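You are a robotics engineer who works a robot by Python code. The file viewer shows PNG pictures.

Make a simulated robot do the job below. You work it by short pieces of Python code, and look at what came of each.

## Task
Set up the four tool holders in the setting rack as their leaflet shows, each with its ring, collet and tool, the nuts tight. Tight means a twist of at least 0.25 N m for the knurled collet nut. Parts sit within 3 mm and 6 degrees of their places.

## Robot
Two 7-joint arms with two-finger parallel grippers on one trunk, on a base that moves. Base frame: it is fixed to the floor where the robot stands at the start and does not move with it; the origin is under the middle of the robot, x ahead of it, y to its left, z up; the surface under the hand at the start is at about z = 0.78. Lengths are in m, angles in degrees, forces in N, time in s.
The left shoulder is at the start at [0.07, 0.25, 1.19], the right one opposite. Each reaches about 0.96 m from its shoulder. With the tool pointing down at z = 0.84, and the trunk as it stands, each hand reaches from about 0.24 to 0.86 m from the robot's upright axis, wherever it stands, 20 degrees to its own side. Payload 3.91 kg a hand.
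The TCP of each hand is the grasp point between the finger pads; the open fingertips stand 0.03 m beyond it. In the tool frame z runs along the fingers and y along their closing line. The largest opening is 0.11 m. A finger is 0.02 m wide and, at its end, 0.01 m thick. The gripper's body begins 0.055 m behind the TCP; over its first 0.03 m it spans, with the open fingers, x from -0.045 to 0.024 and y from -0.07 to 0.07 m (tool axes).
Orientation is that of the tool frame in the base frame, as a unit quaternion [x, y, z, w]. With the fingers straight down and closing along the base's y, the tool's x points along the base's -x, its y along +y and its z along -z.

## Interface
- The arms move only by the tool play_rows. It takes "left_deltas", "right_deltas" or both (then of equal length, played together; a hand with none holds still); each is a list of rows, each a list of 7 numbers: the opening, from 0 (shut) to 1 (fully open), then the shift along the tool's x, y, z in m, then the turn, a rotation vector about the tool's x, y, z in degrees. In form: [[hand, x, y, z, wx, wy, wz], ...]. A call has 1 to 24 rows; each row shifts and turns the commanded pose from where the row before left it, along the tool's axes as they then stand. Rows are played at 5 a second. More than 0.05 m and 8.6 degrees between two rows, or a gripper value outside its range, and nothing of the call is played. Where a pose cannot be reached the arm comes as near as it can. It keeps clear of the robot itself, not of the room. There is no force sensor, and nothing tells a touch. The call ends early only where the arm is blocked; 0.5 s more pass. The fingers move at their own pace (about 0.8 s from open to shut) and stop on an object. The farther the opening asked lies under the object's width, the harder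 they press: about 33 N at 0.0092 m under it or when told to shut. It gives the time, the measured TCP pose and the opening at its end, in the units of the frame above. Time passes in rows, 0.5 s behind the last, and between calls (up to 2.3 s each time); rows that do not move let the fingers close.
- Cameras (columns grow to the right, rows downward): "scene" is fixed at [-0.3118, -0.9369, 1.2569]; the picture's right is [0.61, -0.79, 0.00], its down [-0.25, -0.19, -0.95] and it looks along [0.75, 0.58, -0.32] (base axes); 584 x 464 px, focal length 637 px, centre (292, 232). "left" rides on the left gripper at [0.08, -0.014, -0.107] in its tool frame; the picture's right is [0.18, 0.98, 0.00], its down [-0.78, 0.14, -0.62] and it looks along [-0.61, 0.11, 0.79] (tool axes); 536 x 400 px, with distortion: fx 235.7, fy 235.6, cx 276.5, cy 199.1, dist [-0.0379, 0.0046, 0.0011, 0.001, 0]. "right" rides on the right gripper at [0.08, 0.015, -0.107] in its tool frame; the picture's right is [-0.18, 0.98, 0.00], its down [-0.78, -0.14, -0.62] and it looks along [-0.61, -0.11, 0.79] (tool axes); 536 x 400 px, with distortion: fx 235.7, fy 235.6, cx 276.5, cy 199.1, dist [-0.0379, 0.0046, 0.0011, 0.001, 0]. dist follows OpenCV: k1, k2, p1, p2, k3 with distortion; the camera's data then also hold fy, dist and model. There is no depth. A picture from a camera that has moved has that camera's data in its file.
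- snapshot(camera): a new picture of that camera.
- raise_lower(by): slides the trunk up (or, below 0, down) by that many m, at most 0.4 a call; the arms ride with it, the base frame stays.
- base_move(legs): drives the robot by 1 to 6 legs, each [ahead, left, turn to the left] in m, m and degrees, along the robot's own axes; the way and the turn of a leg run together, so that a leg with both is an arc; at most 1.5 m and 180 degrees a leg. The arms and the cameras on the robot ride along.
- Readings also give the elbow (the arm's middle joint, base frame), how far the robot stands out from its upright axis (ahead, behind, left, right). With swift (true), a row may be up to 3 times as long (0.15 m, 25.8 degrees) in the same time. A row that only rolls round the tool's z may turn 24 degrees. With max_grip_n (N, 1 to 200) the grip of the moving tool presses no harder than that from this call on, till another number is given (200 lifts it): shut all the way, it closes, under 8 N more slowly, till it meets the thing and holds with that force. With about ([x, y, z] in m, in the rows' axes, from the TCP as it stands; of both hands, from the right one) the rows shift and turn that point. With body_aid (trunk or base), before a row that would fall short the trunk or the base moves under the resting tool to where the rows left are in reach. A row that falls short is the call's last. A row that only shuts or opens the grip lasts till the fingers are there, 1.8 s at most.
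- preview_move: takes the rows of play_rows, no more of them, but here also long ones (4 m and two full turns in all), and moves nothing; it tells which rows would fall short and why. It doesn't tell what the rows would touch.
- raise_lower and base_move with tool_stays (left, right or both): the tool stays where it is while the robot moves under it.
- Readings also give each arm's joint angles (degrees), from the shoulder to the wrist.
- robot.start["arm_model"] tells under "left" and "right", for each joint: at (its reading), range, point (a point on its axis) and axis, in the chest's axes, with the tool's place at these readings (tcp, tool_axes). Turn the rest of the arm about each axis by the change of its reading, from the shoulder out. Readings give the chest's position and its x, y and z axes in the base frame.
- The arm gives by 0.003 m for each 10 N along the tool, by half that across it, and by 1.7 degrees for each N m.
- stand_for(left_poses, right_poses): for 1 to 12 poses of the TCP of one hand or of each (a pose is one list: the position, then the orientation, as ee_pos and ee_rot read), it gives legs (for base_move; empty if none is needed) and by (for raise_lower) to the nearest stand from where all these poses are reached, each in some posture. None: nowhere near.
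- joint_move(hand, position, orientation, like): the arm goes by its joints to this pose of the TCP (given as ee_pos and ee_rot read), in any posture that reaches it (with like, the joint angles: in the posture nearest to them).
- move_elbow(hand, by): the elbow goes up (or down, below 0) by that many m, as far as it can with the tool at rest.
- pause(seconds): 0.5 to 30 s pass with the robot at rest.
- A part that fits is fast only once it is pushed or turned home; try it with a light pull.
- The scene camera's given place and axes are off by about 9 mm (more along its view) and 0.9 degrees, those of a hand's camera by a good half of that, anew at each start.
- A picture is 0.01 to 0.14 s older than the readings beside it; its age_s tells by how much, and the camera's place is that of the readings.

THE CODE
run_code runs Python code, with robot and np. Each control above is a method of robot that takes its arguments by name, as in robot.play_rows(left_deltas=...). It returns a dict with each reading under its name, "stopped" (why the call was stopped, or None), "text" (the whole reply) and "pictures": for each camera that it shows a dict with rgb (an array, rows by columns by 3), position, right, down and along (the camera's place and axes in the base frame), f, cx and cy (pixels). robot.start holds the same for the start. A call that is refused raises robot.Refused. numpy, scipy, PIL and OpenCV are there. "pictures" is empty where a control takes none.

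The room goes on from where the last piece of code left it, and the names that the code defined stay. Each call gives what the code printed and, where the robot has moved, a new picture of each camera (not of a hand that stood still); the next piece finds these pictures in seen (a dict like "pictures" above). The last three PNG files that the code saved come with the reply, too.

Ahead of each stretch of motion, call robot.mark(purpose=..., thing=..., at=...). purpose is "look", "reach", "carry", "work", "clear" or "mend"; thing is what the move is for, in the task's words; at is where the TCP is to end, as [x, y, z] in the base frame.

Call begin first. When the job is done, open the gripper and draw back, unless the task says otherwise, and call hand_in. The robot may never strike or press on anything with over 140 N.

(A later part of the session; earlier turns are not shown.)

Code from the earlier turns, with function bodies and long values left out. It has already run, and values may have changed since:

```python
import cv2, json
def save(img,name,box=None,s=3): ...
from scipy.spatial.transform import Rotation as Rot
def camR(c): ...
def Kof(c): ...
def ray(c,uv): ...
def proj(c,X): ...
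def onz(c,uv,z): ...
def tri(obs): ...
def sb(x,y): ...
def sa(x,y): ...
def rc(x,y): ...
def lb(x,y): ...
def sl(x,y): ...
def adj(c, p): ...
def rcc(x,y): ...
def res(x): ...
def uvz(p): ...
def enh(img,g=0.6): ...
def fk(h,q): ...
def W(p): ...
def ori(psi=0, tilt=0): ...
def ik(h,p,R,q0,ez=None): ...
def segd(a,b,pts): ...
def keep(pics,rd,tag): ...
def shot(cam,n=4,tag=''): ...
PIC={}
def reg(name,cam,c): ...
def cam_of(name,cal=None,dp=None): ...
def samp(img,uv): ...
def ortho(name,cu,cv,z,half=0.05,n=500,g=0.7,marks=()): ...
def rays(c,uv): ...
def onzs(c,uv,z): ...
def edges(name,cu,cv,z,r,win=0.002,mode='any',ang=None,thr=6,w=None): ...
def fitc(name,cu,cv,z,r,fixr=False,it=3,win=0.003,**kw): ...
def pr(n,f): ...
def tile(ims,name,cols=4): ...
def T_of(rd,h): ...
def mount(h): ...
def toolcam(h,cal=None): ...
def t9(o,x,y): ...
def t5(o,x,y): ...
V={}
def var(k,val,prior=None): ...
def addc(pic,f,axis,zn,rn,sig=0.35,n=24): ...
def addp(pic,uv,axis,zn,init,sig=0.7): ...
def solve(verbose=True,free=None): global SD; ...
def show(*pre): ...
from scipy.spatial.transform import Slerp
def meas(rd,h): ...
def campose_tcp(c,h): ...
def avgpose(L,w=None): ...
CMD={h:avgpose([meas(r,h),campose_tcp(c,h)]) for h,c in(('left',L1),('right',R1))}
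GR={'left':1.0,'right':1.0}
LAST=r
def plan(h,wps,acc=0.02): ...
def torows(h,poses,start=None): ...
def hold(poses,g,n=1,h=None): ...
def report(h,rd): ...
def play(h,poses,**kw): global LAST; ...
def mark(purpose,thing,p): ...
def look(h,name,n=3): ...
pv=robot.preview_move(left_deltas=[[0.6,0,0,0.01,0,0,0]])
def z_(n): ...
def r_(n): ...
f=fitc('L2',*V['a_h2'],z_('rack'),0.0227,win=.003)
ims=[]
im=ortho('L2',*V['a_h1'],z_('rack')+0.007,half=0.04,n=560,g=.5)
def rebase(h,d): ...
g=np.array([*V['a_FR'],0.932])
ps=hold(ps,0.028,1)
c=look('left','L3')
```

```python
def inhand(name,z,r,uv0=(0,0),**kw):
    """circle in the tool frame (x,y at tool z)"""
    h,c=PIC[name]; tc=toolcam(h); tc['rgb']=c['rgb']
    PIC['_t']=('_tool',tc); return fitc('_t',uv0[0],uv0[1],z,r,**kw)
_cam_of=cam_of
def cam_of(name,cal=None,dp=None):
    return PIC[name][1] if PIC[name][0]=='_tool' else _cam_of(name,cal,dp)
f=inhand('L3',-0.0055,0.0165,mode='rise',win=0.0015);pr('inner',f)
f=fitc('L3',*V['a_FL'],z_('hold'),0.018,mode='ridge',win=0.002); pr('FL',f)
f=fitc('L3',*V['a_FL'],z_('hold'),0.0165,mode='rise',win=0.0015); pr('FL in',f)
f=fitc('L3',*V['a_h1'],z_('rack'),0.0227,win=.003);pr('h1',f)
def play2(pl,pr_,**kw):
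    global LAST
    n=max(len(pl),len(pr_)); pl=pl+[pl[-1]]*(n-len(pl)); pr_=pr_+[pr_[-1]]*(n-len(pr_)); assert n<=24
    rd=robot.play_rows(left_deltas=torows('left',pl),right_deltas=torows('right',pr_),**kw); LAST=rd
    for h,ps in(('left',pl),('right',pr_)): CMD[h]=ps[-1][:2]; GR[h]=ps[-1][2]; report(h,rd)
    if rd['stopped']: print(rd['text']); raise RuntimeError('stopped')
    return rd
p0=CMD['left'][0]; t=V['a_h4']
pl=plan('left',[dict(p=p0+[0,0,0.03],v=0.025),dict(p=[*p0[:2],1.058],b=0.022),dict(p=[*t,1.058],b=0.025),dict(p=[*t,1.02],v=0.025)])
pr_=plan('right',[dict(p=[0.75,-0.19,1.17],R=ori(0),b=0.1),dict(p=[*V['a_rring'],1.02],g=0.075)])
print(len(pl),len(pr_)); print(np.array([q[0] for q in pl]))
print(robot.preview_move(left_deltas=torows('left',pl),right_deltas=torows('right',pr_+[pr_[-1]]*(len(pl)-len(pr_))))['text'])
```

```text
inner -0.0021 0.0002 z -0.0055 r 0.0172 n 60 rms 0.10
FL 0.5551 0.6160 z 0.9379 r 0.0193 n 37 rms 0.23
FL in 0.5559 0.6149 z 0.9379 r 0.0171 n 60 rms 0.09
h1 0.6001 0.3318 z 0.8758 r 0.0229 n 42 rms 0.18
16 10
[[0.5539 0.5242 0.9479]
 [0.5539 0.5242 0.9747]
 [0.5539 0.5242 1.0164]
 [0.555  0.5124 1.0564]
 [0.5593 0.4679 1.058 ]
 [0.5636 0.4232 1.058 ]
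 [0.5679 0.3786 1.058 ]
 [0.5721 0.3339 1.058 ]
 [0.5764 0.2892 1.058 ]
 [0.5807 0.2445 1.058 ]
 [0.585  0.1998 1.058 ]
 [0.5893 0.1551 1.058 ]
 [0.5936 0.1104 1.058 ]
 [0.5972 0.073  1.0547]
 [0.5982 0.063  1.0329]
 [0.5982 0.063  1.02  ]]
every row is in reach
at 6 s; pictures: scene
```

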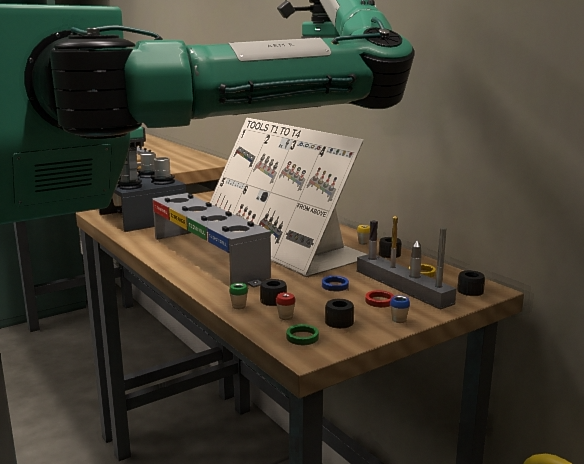

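```python
addc('L3',fitc('L3',*V['a_FL'],z_('hold'),0.0170,mode='rise',win=0.0015),'FL','hold','bore')
addc('L3',fitc('L3',*V['a_h1'],z_('rack'),0.0227,win=.003),'h1','rack','hole')
for n in('FL','FR'):
    f=fitc('L2',*V['a_'+n],z_('hold'),0.0170,mode='rise',win=0.0015); pr(n,f); addc('L2',f,n,'hold','bore')
for n,uv in(('sFRt',(294,107)),): addp('L3',(130+uv[0]/4-.5,60+uv[1]/4-.5),n,'st',[0,0,0])
addp('L3',(130+399/4-.5,60+11/4-.5),'sFR','tab',[0,0,0])
solve(); show('cal_l','fin','a_h','a_F','a_B','z_ra','z_ho','z_tab','r_','dp_L')
def plan(h,wps,acc=0.02):
    P_=[CMD[h][0]];R_=[CMD[h][1]];G=[GR[h]];Vv=[None];B=[0]
    for w in wps:
        P_.append(np.array(w.get('p',P_[-1]),float));R_.append(w.get('R',R_[-1]));G.append(G[-1] if w.get('g') is None else min(1,w['g']/0.11));Vv.append(w.get('v',0.045));B.append(w.get('b',0.0))
    n=len(P_);P_=np.array(P_); sl=Slerp(np.arange(n),Rot.from_matrix(np.array(R_)))
    s=np.linspace(0,n-1,200*(n-1)+1); pos=np.stack([np.interp(s,np.arange(n),P_[:,k]) for k in range(3)],1)
    Ls=np.linalg.norm(np.diff(P_,axis=0),axis=1); vc=np.full(len(s),1.0)
    for i in range(1,n-1):
        if Ls[i-1]<1e-6 or Ls[i]<1e-6: continue
        turn=np.linalg.norm((P_[i+1]-P_[i])/Ls[i]-(P_[i]-P_[i-1])/Ls[i-1])
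        bb=0.002
        if B[i]>0:
            a=min(B[i]/Ls[i-1],0.5 if (i>1 and B[i-1]>0) else 1);b=min(B[i]/Ls[i],0.5 if (i<n-2 and B[i+1]>0) else 1)
            A=P_[i]+(P_[i-1]-P_[i])*a;Bq=P_[i]+(P_[i+1]-P_[i])*b
            m=(s>=i-a)&(s<=i+b); t=np.where(s[m]<i,0.5*(s[m]-i+a)/a,0.5+0.5*(s[m]-i)/b)[:,None]
            pos[m]=(1-t)**2*A+2*t*(1-t)*P_[i]+t*t*Bq; bb=(a*Ls[i-1]+b*Ls[i])/2
        vc[200*i]=np.sqrt(acc*1.6*bb/(turn+1e-6))
    rots=sl(s); dr=(rots[:-1].inv()*rots[1:]).magnitude()
    ds=np.maximum(np.linalg.norm(np.diff(pos,axis=0),axis=1),np.degrees(dr)*0.045/8.0)+1e-9
    vl=np.array([Vv[min(n-1,int(q)+1)] for q in (s[:-1]+s[1:])/2]); v=np.minimum(np.minimum(np.r_[0,vl],np.r_[vl,0]),vc); v[0]=min(vl[0],acc*0.3); v[-1]=min(vl[-1],acc*0.15)
    for i in range(len(ds)): v[i+1]=min(v[i+1],np.sqrt(v[i]**2+2*acc*ds[i]))
    for i in range(len(ds)-1,-1,-1): v[i]=min(v[i],np.sqrt(v[i+1]**2+2*acc*ds[i]))
    T=np.r_[0,np.cumsum(ds/((v[:-1]+v[1:])/2))]; N=max(1,int(np.ceil(T[-1]-1e-6)))
    sq=np.interp(np.arange(1,N+1)/N*T[-1],T,s)
    return [(np.array([np.interp(q,s,pos[:,k]) for k in range(3)]),sl(min(q,n-1)).as_matrix(),float(np.interp(q,np.arange(n),G))) for q in sq]
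f=inhand('L3',PIC['L3'][1]['tcp'][0][2]-z_('hold'),0.017,mode='rise',win=0.0015);pr('inner',f)
p0=CMD['left'][0]; t=V['a_h4']+[f['u'],-f['v']]
pl=plan('left',[dict(p=p0+[0,0,0.03],v=0.025),dict(p=[*p0[:2],1.062],b=0.022),dict(p=[*t,1.062],b=0.025),dict(p=[*t,1.02],v=0.025)])
print(len(pl))
mark('carry','tool holder',[*t,0.934])
play2(pl,pr_)
c=look('left','L4'); c2=look('right','R2'); S=shot('scene'); reg('S4','scene',S)
save(enh(c['rgb'],.7),'a.png',(130,40,430,270),4); save(enh(S['rgb'],.7),'b.png',(150,100,330,300),5)
```

```text
FL 0.5541 0.6146 z 0.9379 r 0.0170 n 60 rms 0.09
FR 0.5539 0.5242 z 0.9379 r 0.0169 n 60 rms 0.09
median residuals {'L0': 0.24, 'L1': 0.28, 'L2': 0.26, 'L3': 0.26, 'R0': 0.35, 'R1': 0.18, 'S0': 0.25, 'tool': 0.18}
fin [0.0094 0.0298] +- [0.1 0.7]
cal_left [ 0.0061 -0.0018  0.0009 -0.008   0.0006 -0.002 ] +- [0.2 0.5 0.6 1.5 1.  1. ]
z_rack [0.8764] +- [0.9]
z_tab [0.7791] +- [1.4]
a_h1 [0.5987 0.3335] +- [0.5 0.3]
r_hole [0.0228] +- [0.]
a_h2 [0.5985 0.2435] +- [0.5 0.4]
a_h3 [0.5983 0.1533] +- [0.5 0.4]
a_h4 [0.5983 0.0632] +- [0.6 0.5]
a_FR [0.5541 0.5239] +- [0.4 0.3]
z_hold [0.9386] +- [0.9]
r_rim [0.0181] +- [0.1]
a_FL [0.5543 0.6141] +- [0.4 0.5]
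a_BR [0.6442 0.5236] +- [0.5 0.4]
a_BL [0.6443 0.6137] +- [0.6 0.5]
dp_L0 [ 0.0001  0.0003 -0.0001 -0.0007 -0.      0.0004] +- [0.4 0.4 0.4 1.  0.9 0.8]
dp_L1 [-0.0001  0.0004 -0.0005  0.0005 -0.0014  0.0002] +- [0.3 0.4 0.3 1.  0.8 0.8]
dp_L2 [-0.0007 -0.0004  0.0001 -0.0001  0.0001 -0.0008] +- [0.3 0.3 0.3 1.  0.9 0.7]
r_bore [0.0169] +- [0.1]
dp_L3 [ 0.0004 -0.0006  0.0001  0.0005  0.0005  0.    ] +- [0.3 0.3 0.3 1.1 1.  0.7]
inner -0.0015 0.0001 z -0.0062 r 0.0171 n 60 rms 0.10
17
left t 10.8 at [0.5969 0.0628 1.0202] err mm [ 0.1 -0.4  0.2] deg [0.11 0.02 0.31] width 0.0401 q [88.1, 16.5, -83.3, 118.4, 91.1, -96.4, 101.8] elbow [0.65 0.43 1.17] 
right t 10.8 at [ 0.741  -0.2001  1.0203] err mm [-1.6  0.3  0.3] deg [0.21 0.15 0.06] width 0.0751 q [95.2, 55.6, -91.9, 109.2, 93.5, -91.1, 53.8] elbow [ 0.5  -0.49  1.21] 
L4 camera-derived TCP minus command, mm [-0.1 -0.2 -0.5] [-0.02  0.06  0.29]
R2 camera-derived TCP minus command, mm [-0.1 -1.2  0.2] [0.11 0.07 0.04]
at 11 s; pictures: scene, right, left, a.png, b.png
```

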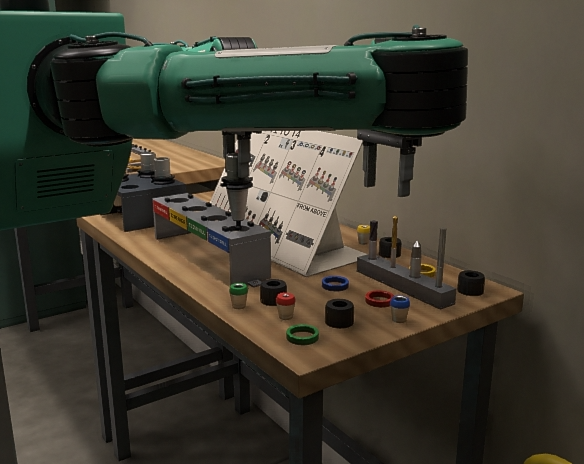

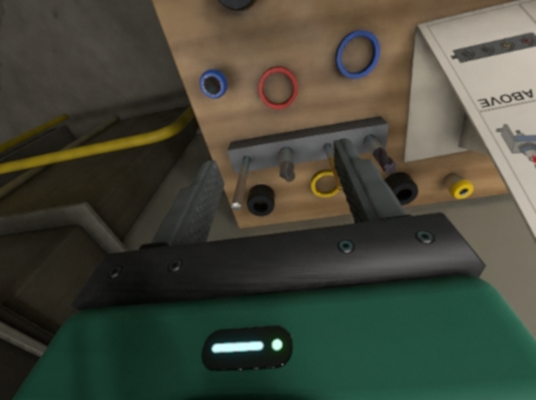

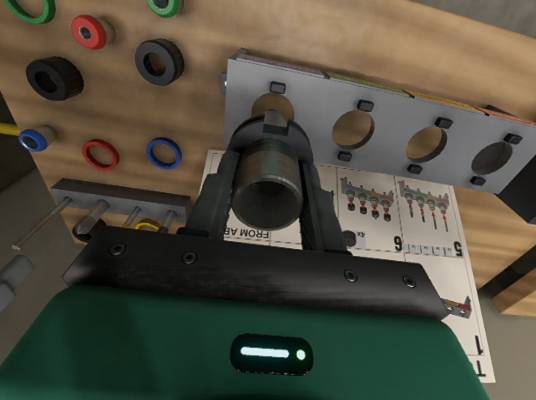

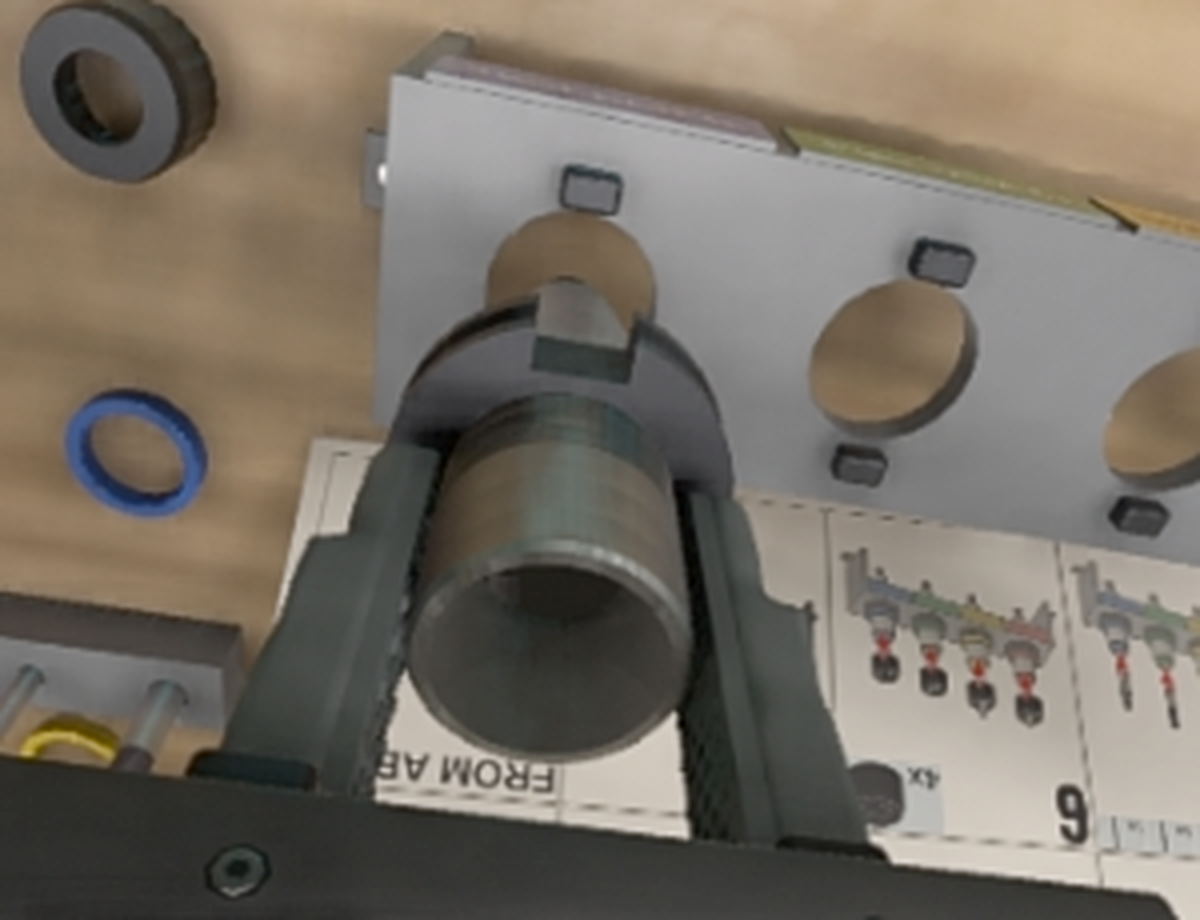

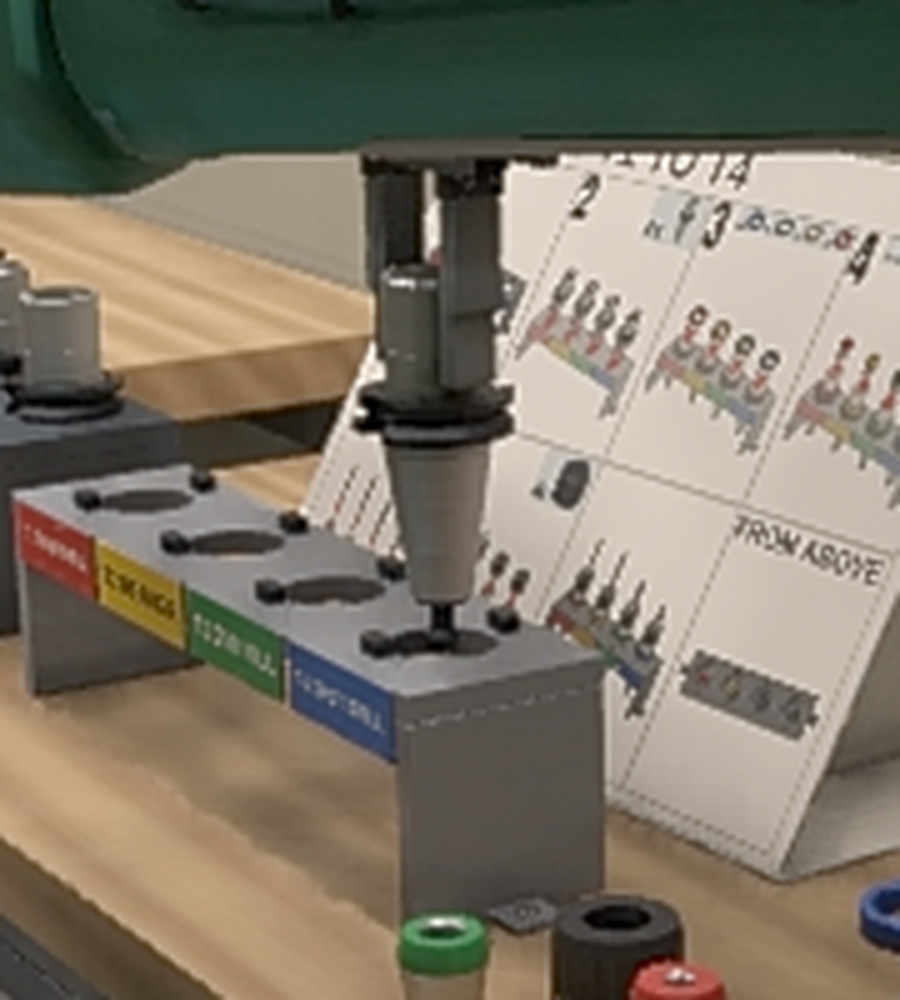

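```python
for n,ang in(('h4',list(range(110,250,4))),('h3',None),('h2',None),('h1',None)):
    f=fitc('L4',*V['a_'+n],z_('rack'),0.0228,win=.002,ang=ang,fixr=ang is not None); pr(n,f); addc('L4',f,n,'rack','hole')
addp('L4',(130+391/4-.5,40+76/4-.5),'c1','rack',[0,0,0]); addp('L4',(130+313/4-.5,40+439/4-.5),'leafBR','tab',[0,0,0])
solve(); show('cal_l','a_h','z_ra','z_st','z_ho','dp_L4')
f=inhand('L4',-0.0062,0.02,mode='any',win=0.0015,ang=range(100,260,5));pr('outer',f)
f=inhand('L3',-0.0062,0.02,mode='any',win=0.0015,ang=range(100,260,5));pr('outer',f)
def true_tcp(name):
    h=PIC[name][0]; c=cam_of(name); tc=toolcam(h); R=camR(c)@camR(tc).T
    return c['position']-R@tc['position'],R
for n in('L2','L3','L4'):
    p,R=true_tcp(n); print(n,p,(p-PIC[n][1]['tcp_cmd'][0])*1000,Rot.from_matrix(R@PIC[n][1]['tcp_cmd'][1].T).as_rotvec(degrees=True))
```

```text
h4 0.5980 0.0637 z 0.8764 r 0.0228 n 27 rms 0.14
h3 0.5983 0.1538 z 0.8764 r 0.0229 n 57 rms 0.17
h2 0.5984 0.2439 z 0.8764 r 0.0228 n 55 rms 0.19
h1 0.5984 0.3340 z 0.8764 r 0.0227 n 55 rms 0.16
median residuals {'L0': 0.27, 'L1': 0.27, 'L2': 0.26, 'L3': 0.25, 'L4': 0.29, 'R0': 0.36, 'R1': 0.19, 'S0': 0.26, 'tool': 0.17}
cal_left [ 0.0061 -0.0019  0.0009 -0.0084  0.0006 -0.0019] +- [0.1 0.5 0.6 1.5 0.9 0.9]
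z_rack [0.8766] +- [0.8]
z_st [0.8751] +- [1.2]
a_h1 [0.5986 0.3336] +- [0.4 0.3]
a_h2 [0.5985 0.2436] +- [0.4 0.3]
a_h3 [0.5983 0.1535] +- [0.4 0.3]
a_h4 [0.5982 0.0635] +- [0.5 0.4]
z_hold [0.9387] +- [0.8]
dp_L4 [-0.0002 -0.      0.0001 -0.     -0.0001 -0.    ] +- [0.4 0.4 0.4 1.1 1.  0.8]
outer -0.0006 -0.0000 z -0.0062 r 0.0198 n 28 rms 0.11
outer -0.0003 -0.0000 z -0.0062 r 0.0201 n 28 rms 0.16
L2 [0.5522 0.5209 1.0022] [-0.6676 -2.6667  2.2327] [0.115  0.0858 0.2054]
L3 [0.5532 0.5241 0.932 ] [-0.644  -0.0511  0.0007] [-0.2616  0.1391 -0.218 ]
L4 [0.597  0.0627 1.0198] [ 0.1136 -0.4267 -0.2393] [0.045  0.036  0.2977]
at 11 s; pictures: none, as the robot has not moved
```

```python
p0=CMD['left'][0]; t=p0[:2]+[0.0005,0.0007]
ps=plan('left',[dict(p=[*t,0.95],R=ori(-0.4),v=0.03),dict(p=[*t,0.9335],v=0.006)]); print(len(ps))
play('left',ps)
c=look('left','L5'); S=shot('scene')
save(enh(c['rgb'],.6),'a.png',(130,40,430,270),4); save(enh(S['rgb'],.7),'b.png',(150,140,330,300),6)
```

```text
7
left t 12.5 at [0.5982 0.0628 0.9324] err mm [ 0.8 -1.  -1.1] deg [0.19 0.26 0.24] width 0.0401 q [80.0, 17.1, -91.2, 117.3, 79.6, -90.9, 99.8] elbow [0.64 0.43 1.12] 
L5 camera-derived TCP minus command, mm [ 0.2 -0.5  0. ] [0.18 0.15 0.24]
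at 13 s; pictures: scene, left, a.png, b.png
```

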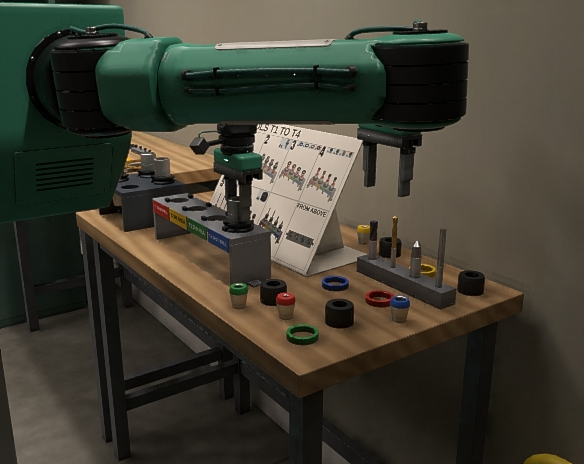

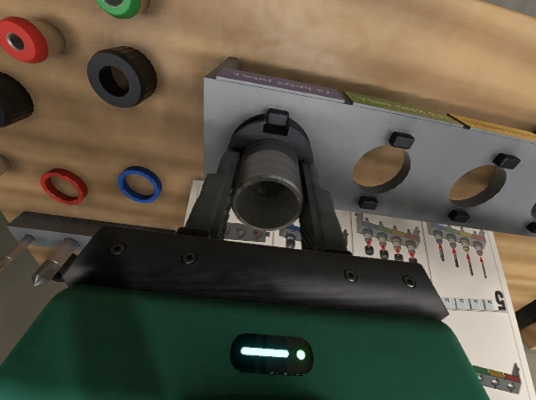

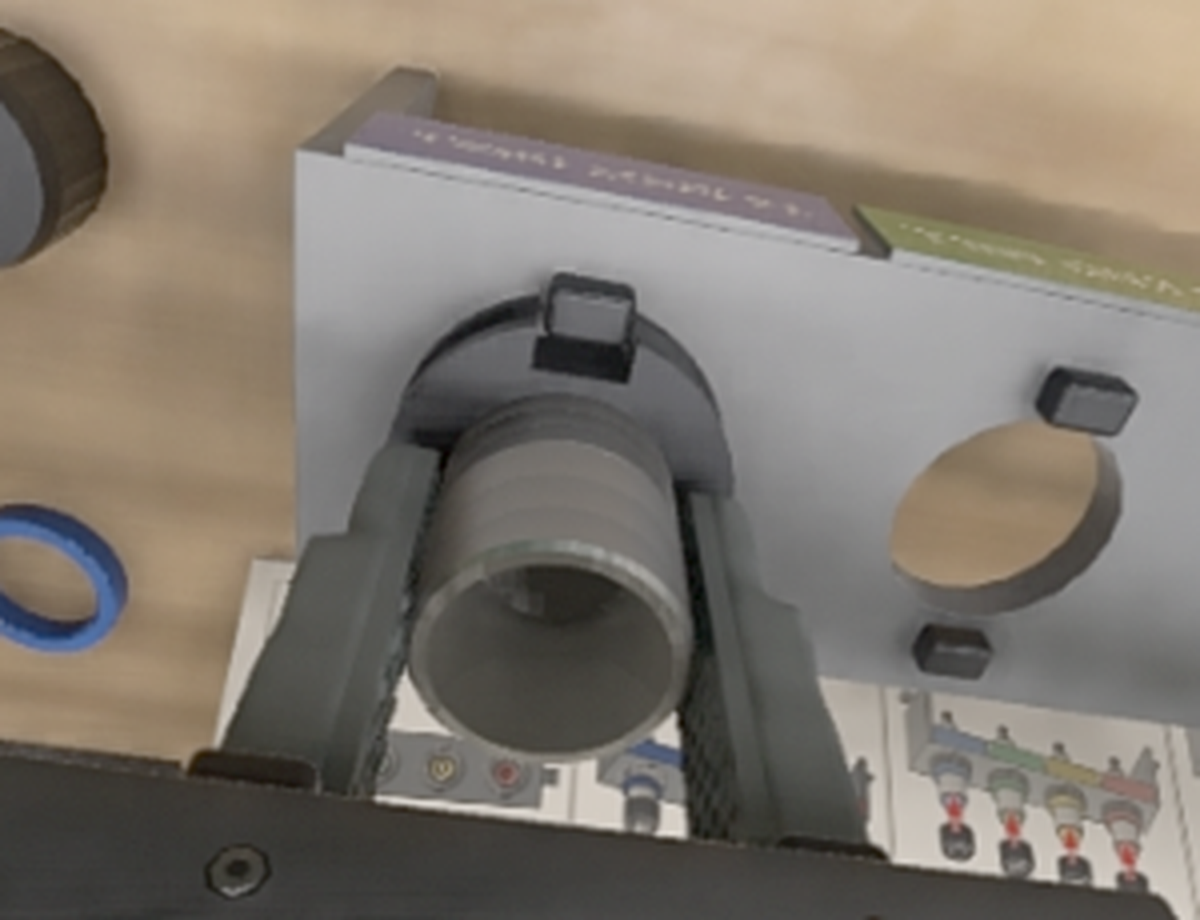

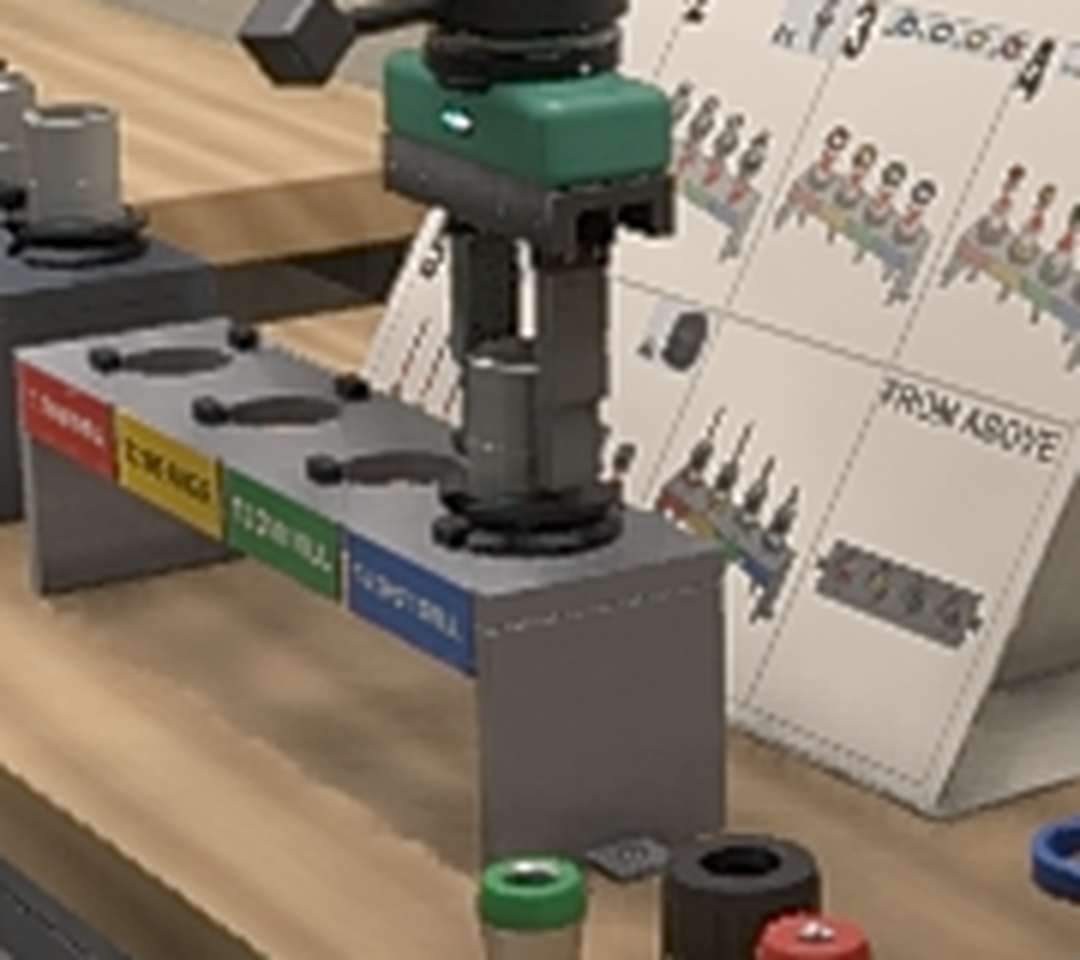

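```python
p0=CMD['left'][0]
ps=plan('left',[dict(p=[*p0[:2],0.9305],v=0.003)]); play('left',ps); look('left','L6')
def release_and_go(h,opening,thing,wps,purpose='reach',at=None):
    ps=hold([],opening,1,h); GR[h]=ps[-1][2]
    return ps+plan(h,wps)
g=np.array([*V['a_BR'],0.932])+[0,0.0003,0]
p0=CMD['left'][0]
mark('clear','tool holder',[*p0[:2],0.995])
play('left',hold([],0.06,1,'left'))
ps=plan('left',[dict(p=[*p0[:2],1.005],b=0.028),dict(p=[*g[:2],1.005],R=ori(0),b=0.028),dict(p=g+[0,0,0.045],v=0.03),dict(p=g,v=0.018,g=0.052)]); print(len(ps))
mark('reach','tool holder',g)
play('left',ps)
c=look('left','L7')
f=inhand('L7',-0.0062,0.017,mode='rise',win=0.002);pr('inner',f)
save(enh(c['rgb'],.6),'a.png',(130,40,430,270),4)
```

```text
left t 13.1 at [0.5981 0.0629 0.9324] err mm [ 0.8 -0.9  1.9] deg [0.08 0.24 0.24] width 0.0401 q [79.9, 17.2, -91.2, 117.4, 79.4, -90.8, 99.8] elbow [0.64 0.43 1.13] 
L6 camera-derived TCP minus command, mm [-0.2  0.3  2.1] [0.11 0.07 0.19]
left t 13.7 at [0.5966 0.0634 0.9318] err mm [-0.7 -0.4  1.3] deg [0.06 0.36 0.24] width 0.0599 q [79.7, 17.2, -91.3, 117.3, 79.3, -90.7, 99.7] elbow [0.64 0.43 1.12] 
17
left t 18.2 at [0.6427 0.5238 0.9331] err mm [-1.5 -0.1  1.1] deg [0.17 0.37 0.06] width 0.0518 q [71.7, 81.1, -81.9, 117.3, 82.9, -82.5, 36.3] elbow [0.34 0.73 1.18] 
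L7 camera-derived TCP minus command, mm [-1.3  0.7 -0.4] [0.06 0.39 0.08]
inner -0.0023 -0.0005 z -0.0062 r 0.0171 n 60 rms 0.07
at 18 s; pictures: scene, left, a.png
```

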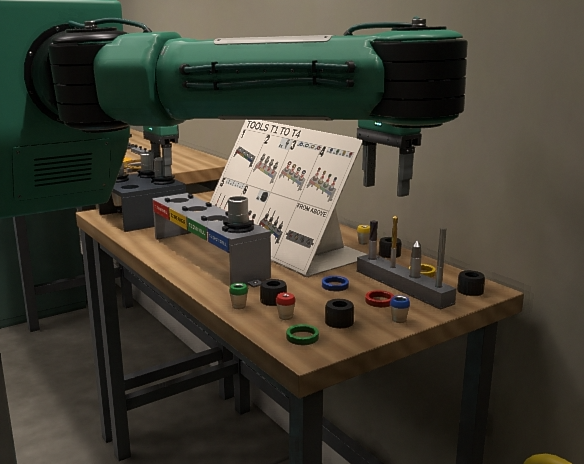

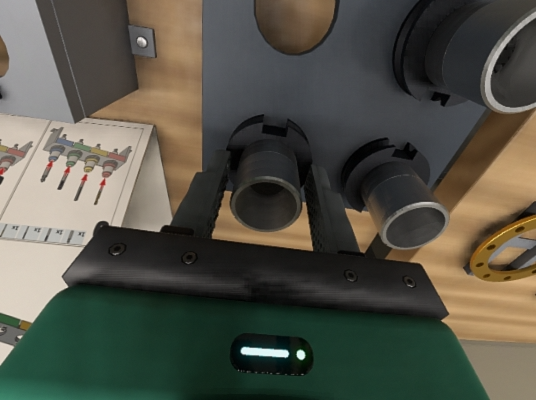

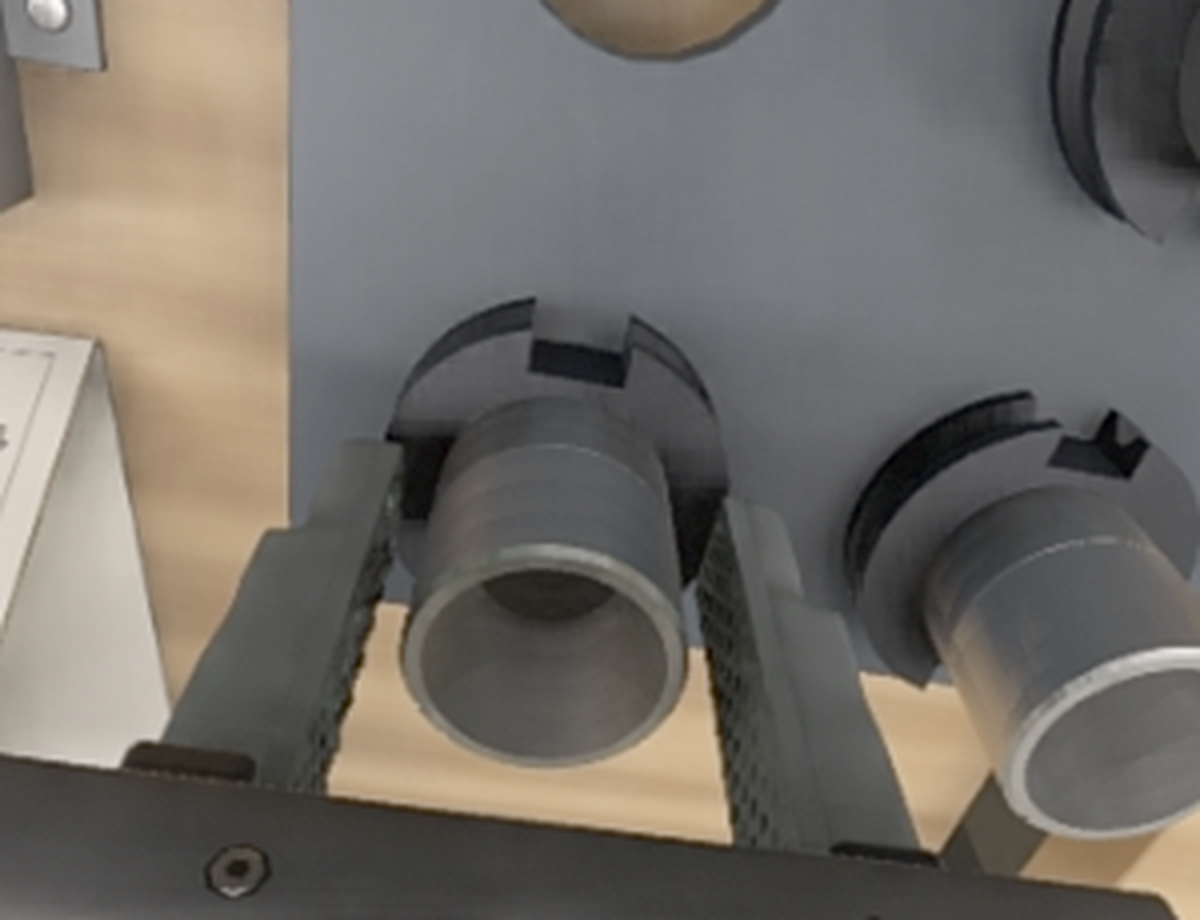

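```python
def carry_holder(hole,xin,name,dv=0.0004,psi=-0.25):
    p0=CMD['left'][0]; t=V['a_'+hole]+[xin-0.0002,dv]
    play('left',hold([],0.028,1,'left'))
    assert abs(LAST['left_gripper_width']-0.040)<0.002
    mark('carry','tool holder',[*t,0.932])
    ps=plan('left',[dict(p=p0+[0,0,0.03],v=0.025),dict(p=[*p0[:2],1.055],b=0.022),dict(p=[*t,1.055],R=ori(psi),b=0.025),dict(p=[*t,0.95],v=0.03),dict(p=[*t,0.9305],v=0.007)]); print(len(ps))
    play('left',ps)
    c=look('left',name); save(enh(c['rgb'],.6),'a.png',(130,40,430,270),4)
carry_holder('h3',-0.0014,'L8')
```

```text
left t 18.8 at [0.6423 0.5236 0.9332] err mm [-1.9 -0.3  1.2] deg [-0.24  0.08  0.18] width 0.04 q [71.6, 81.2, -81.9, 117.4, 82.8, -82.2, 36.3] elbow [0.33 0.72 1.18] 
20
left t 23.2 at [0.5969 0.1525 0.9317] err mm [ 0.2 -1.4  1.2] deg [-0.13  0.1   0.43] width 0.04 q [76.2, 31.2, -87.4, 126.1, 77.6, -93.2, 94.1] elbow [0.6  0.52 1.1 ] 
L8 camera-derived TCP minus command, mm [-0.7 -1.   1.5] [0.13 0.07 0.37]
at 23 s; pictures: scene, left, a.png
```

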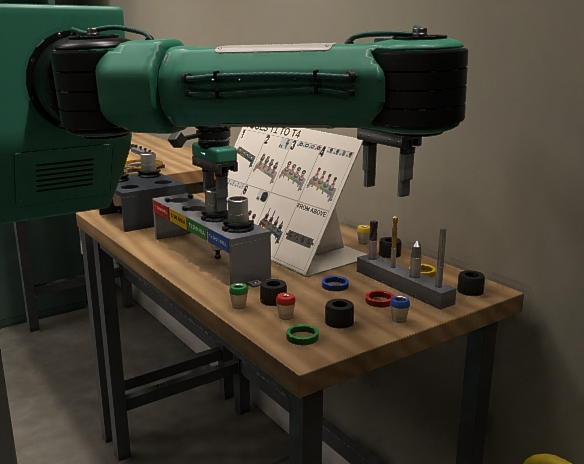

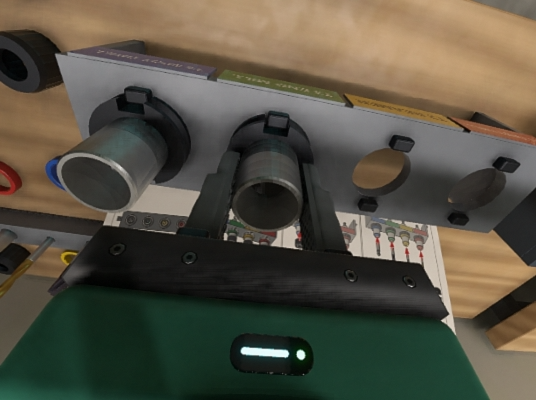

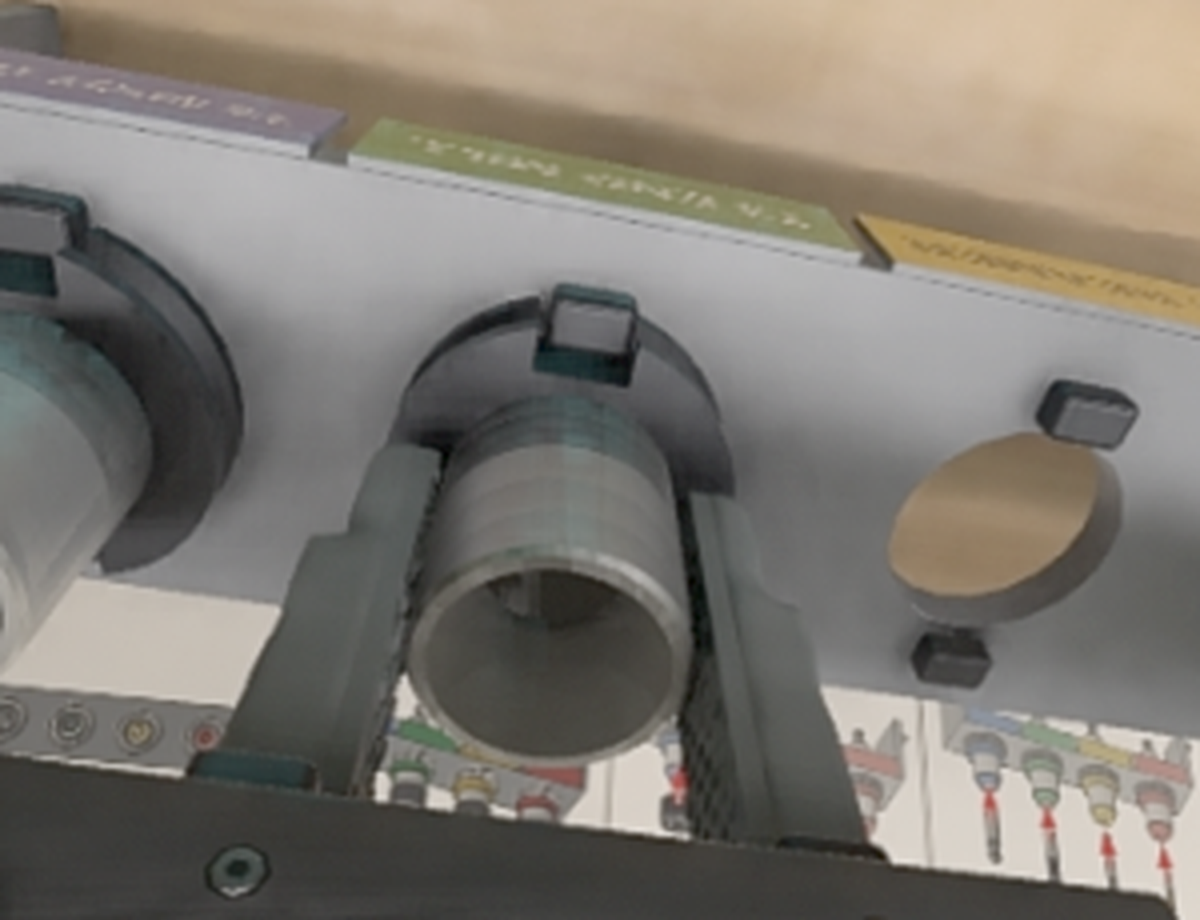

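```python
def fetch_holder(n,name,off=(0.0008,0.0002)):
    g=np.array([*(V['a_'+n]+off),0.9315]); p0=CMD['left'][0]
    mark('clear','tool holder',[*p0[:2],1.0])
    play('left',hold([],0.06,1,'left'))
    ps=plan('left',[dict(p=[*p0[:2],1.005],b=0.028),dict(p=[*g[:2],1.005],R=ori(0),b=0.028),dict(p=g+[0,0,0.045],v=0.03),dict(p=g,v=0.018,g=0.052)])
    ps=hold(ps,0.052,1); ps=hold(ps,0.028,1)
    mark('reach','tool holder',g); play('left',ps)
    c=look('left',name); f=inhand(name,-0.0062,0.017,mode='rise',win=0.002);pr('inner',f)
    assert abs(LAST['left_gripper_width']-0.040)<0.002 and abs(f['v'])<0.001 and abs(f['u'])<0.004
    save(enh(c['rgb'],.6),'b.png',(130,40,430,270),3)
    return f['u']+0.0009
def carry_holder(hole,xin,name,dv=0.0008,psi=-0.3):
    p0=CMD['left'][0]; t=V['a_'+hole]+[xin+0.0001,dv]
    mark('carry','tool holder',[*t,0.932])
    ps=plan('left',[dict(p=p0+[0,0,0.03],v=0.025),dict(p=[*p0[:2],1.055],b=0.022),dict(p=[*t,1.055],R=ori(psi),b=0.025),dict(p=[*t,0.95],v=0.03),dict(p=[*t,0.930],v=0.007)]); print(len(ps))
    play('left',ps)
    c=look('left',name); save(enh(c['rgb'],.6),'a.png',(130,40,430,270),4)
xin=fetch_holder('FL','L9')
carry_holder('h2',xin,'L10')
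```

```text
left t 24.3 at [0.597  0.1518 0.9305] err mm [ 0.3 -2.1  0. ] deg [-0.03  0.23 -0.14] width 0.0599 q [76.1, 31.2, -87.4, 126.0, 77.6, -93.1, 93.7] elbow [0.6  0.52 1.11] 
left t 28.9 at [0.5542 0.6148 0.9312] err mm [-0.9  0.5 -0.3] deg [ 0.1   0.13 -0.16] width 0.0399 q [69.7, 100.0, -82.8, 121.2, 86.3, -77.3, 21.5] elbow [0.21 0.73 1.21] 
L9 camera-derived TCP minus command, mm [-2.6  0.5  1. ] [-0.02  0.18 -0.01]
inner -0.0013 0.0005 z -0.0062 r 0.0182 n 32 rms 0.17
20
left t 33.1 at [0.5977 0.2445 0.9319] err mm [-0.4  0.1  1.9] deg [-0.02  0.11  0.14] width 0.0399 q [73.9, 46.7, -84.3, 131.5, 77.7, -92.5, 83.5] elbow [0.53 0.61 1.11] 
L10 camera-derived TCP minus command, mm [-0.3  0.6  1. ] [-0.08  0.22  0.17]
at 33 s; pictures: scene, left, b.png, a.png
```

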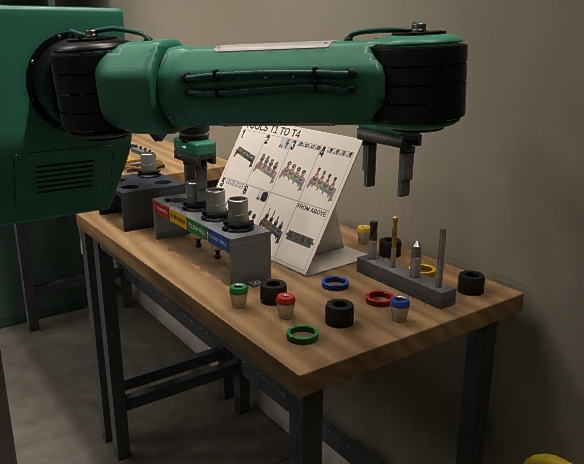

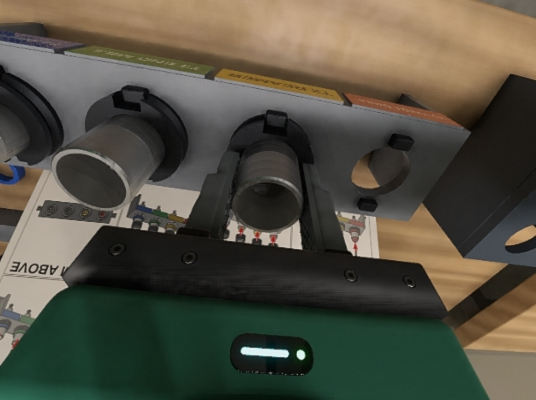

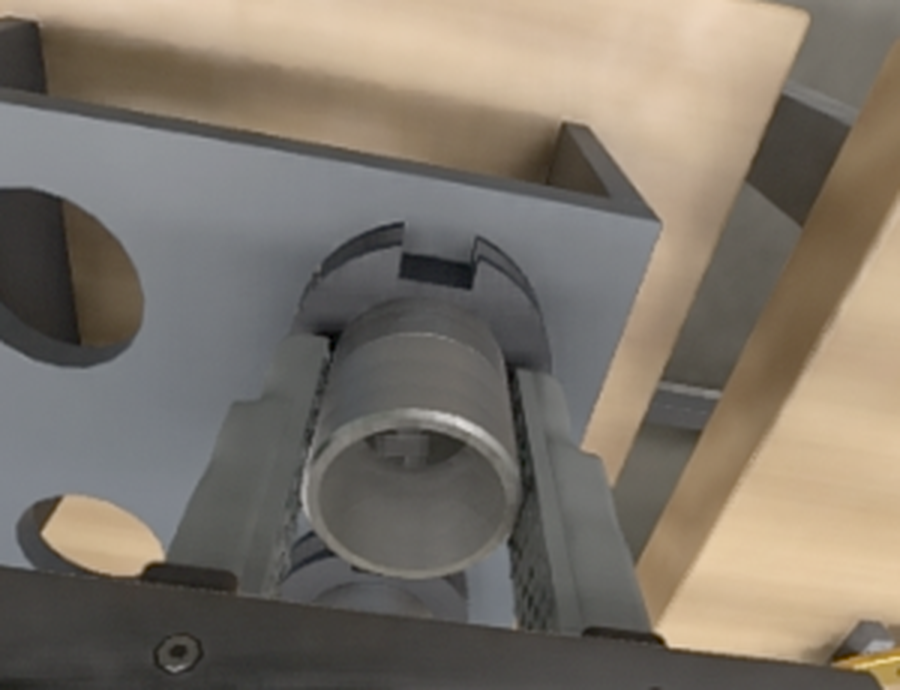

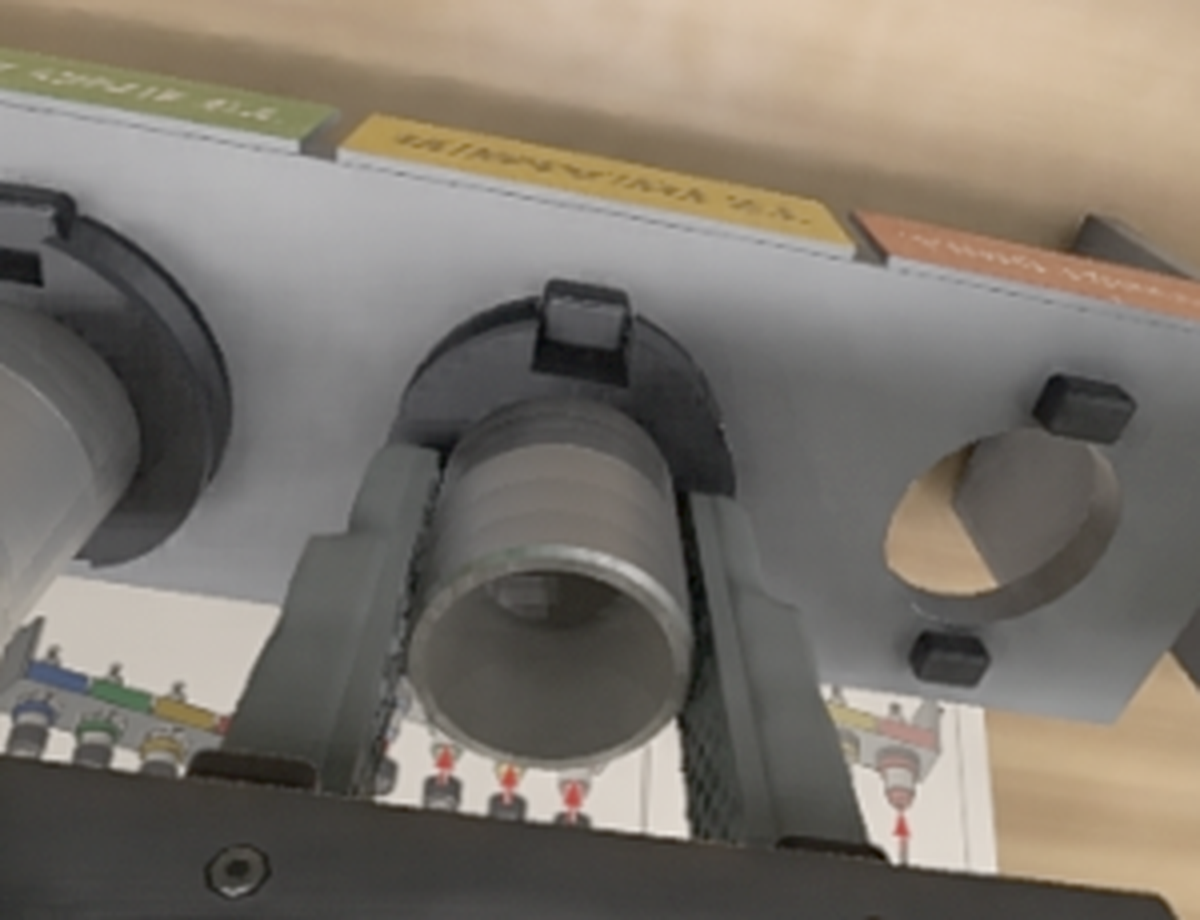

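```python
xin=fetch_holder('BL','L11',off=(0.0012,0.0))
carry_holder('h1',xin,'L12',dv=0.0002,psi=-0.2)
```

```text
left t 33.8 at [0.5968 0.2433 0.9302] err mm [-1.3 -1.1  0.2] deg [0.08 0.24 0.14] width 0.06 q [73.8, 46.6, -84.4, 131.3, 77.6, -92.6, 83.5] elbow [0.53 0.61 1.11] 
left t 37.9 at [0.6441 0.6136 0.9318] err mm [-1.4 -0.2  0.3] deg [ 0.02 -0.11  0.06] width 0.04 q [68.0, 87.1, -76.5, 108.9, 86.1, -82.1, 21.7] elbow [0.29 0.73 1.18] 
L11 camera-derived TCP minus command, mm [0.3 0.3 1.1] [-0.04 -0.15  0.09]
inner -0.0010 -0.0000 z -0.0062 r 0.0181 n 41 rms 0.24
18
left t 41.7 at [0.5992 0.3344 0.9326] err mm [0.6 0.5 2.6] deg [ 0.02 -0.11  0.38] width 0.04 q [73.1, 62.0, -82.3, 133.4, 79.0, -90.0, 70.6] elbow [0.45 0.68 1.12] 
L12 camera-derived TCP minus command, mm [0.3 1.4 2.4] [-0.06 -0.02  0.38]
at 42 s; pictures: scene, left, b.png, a.png
```

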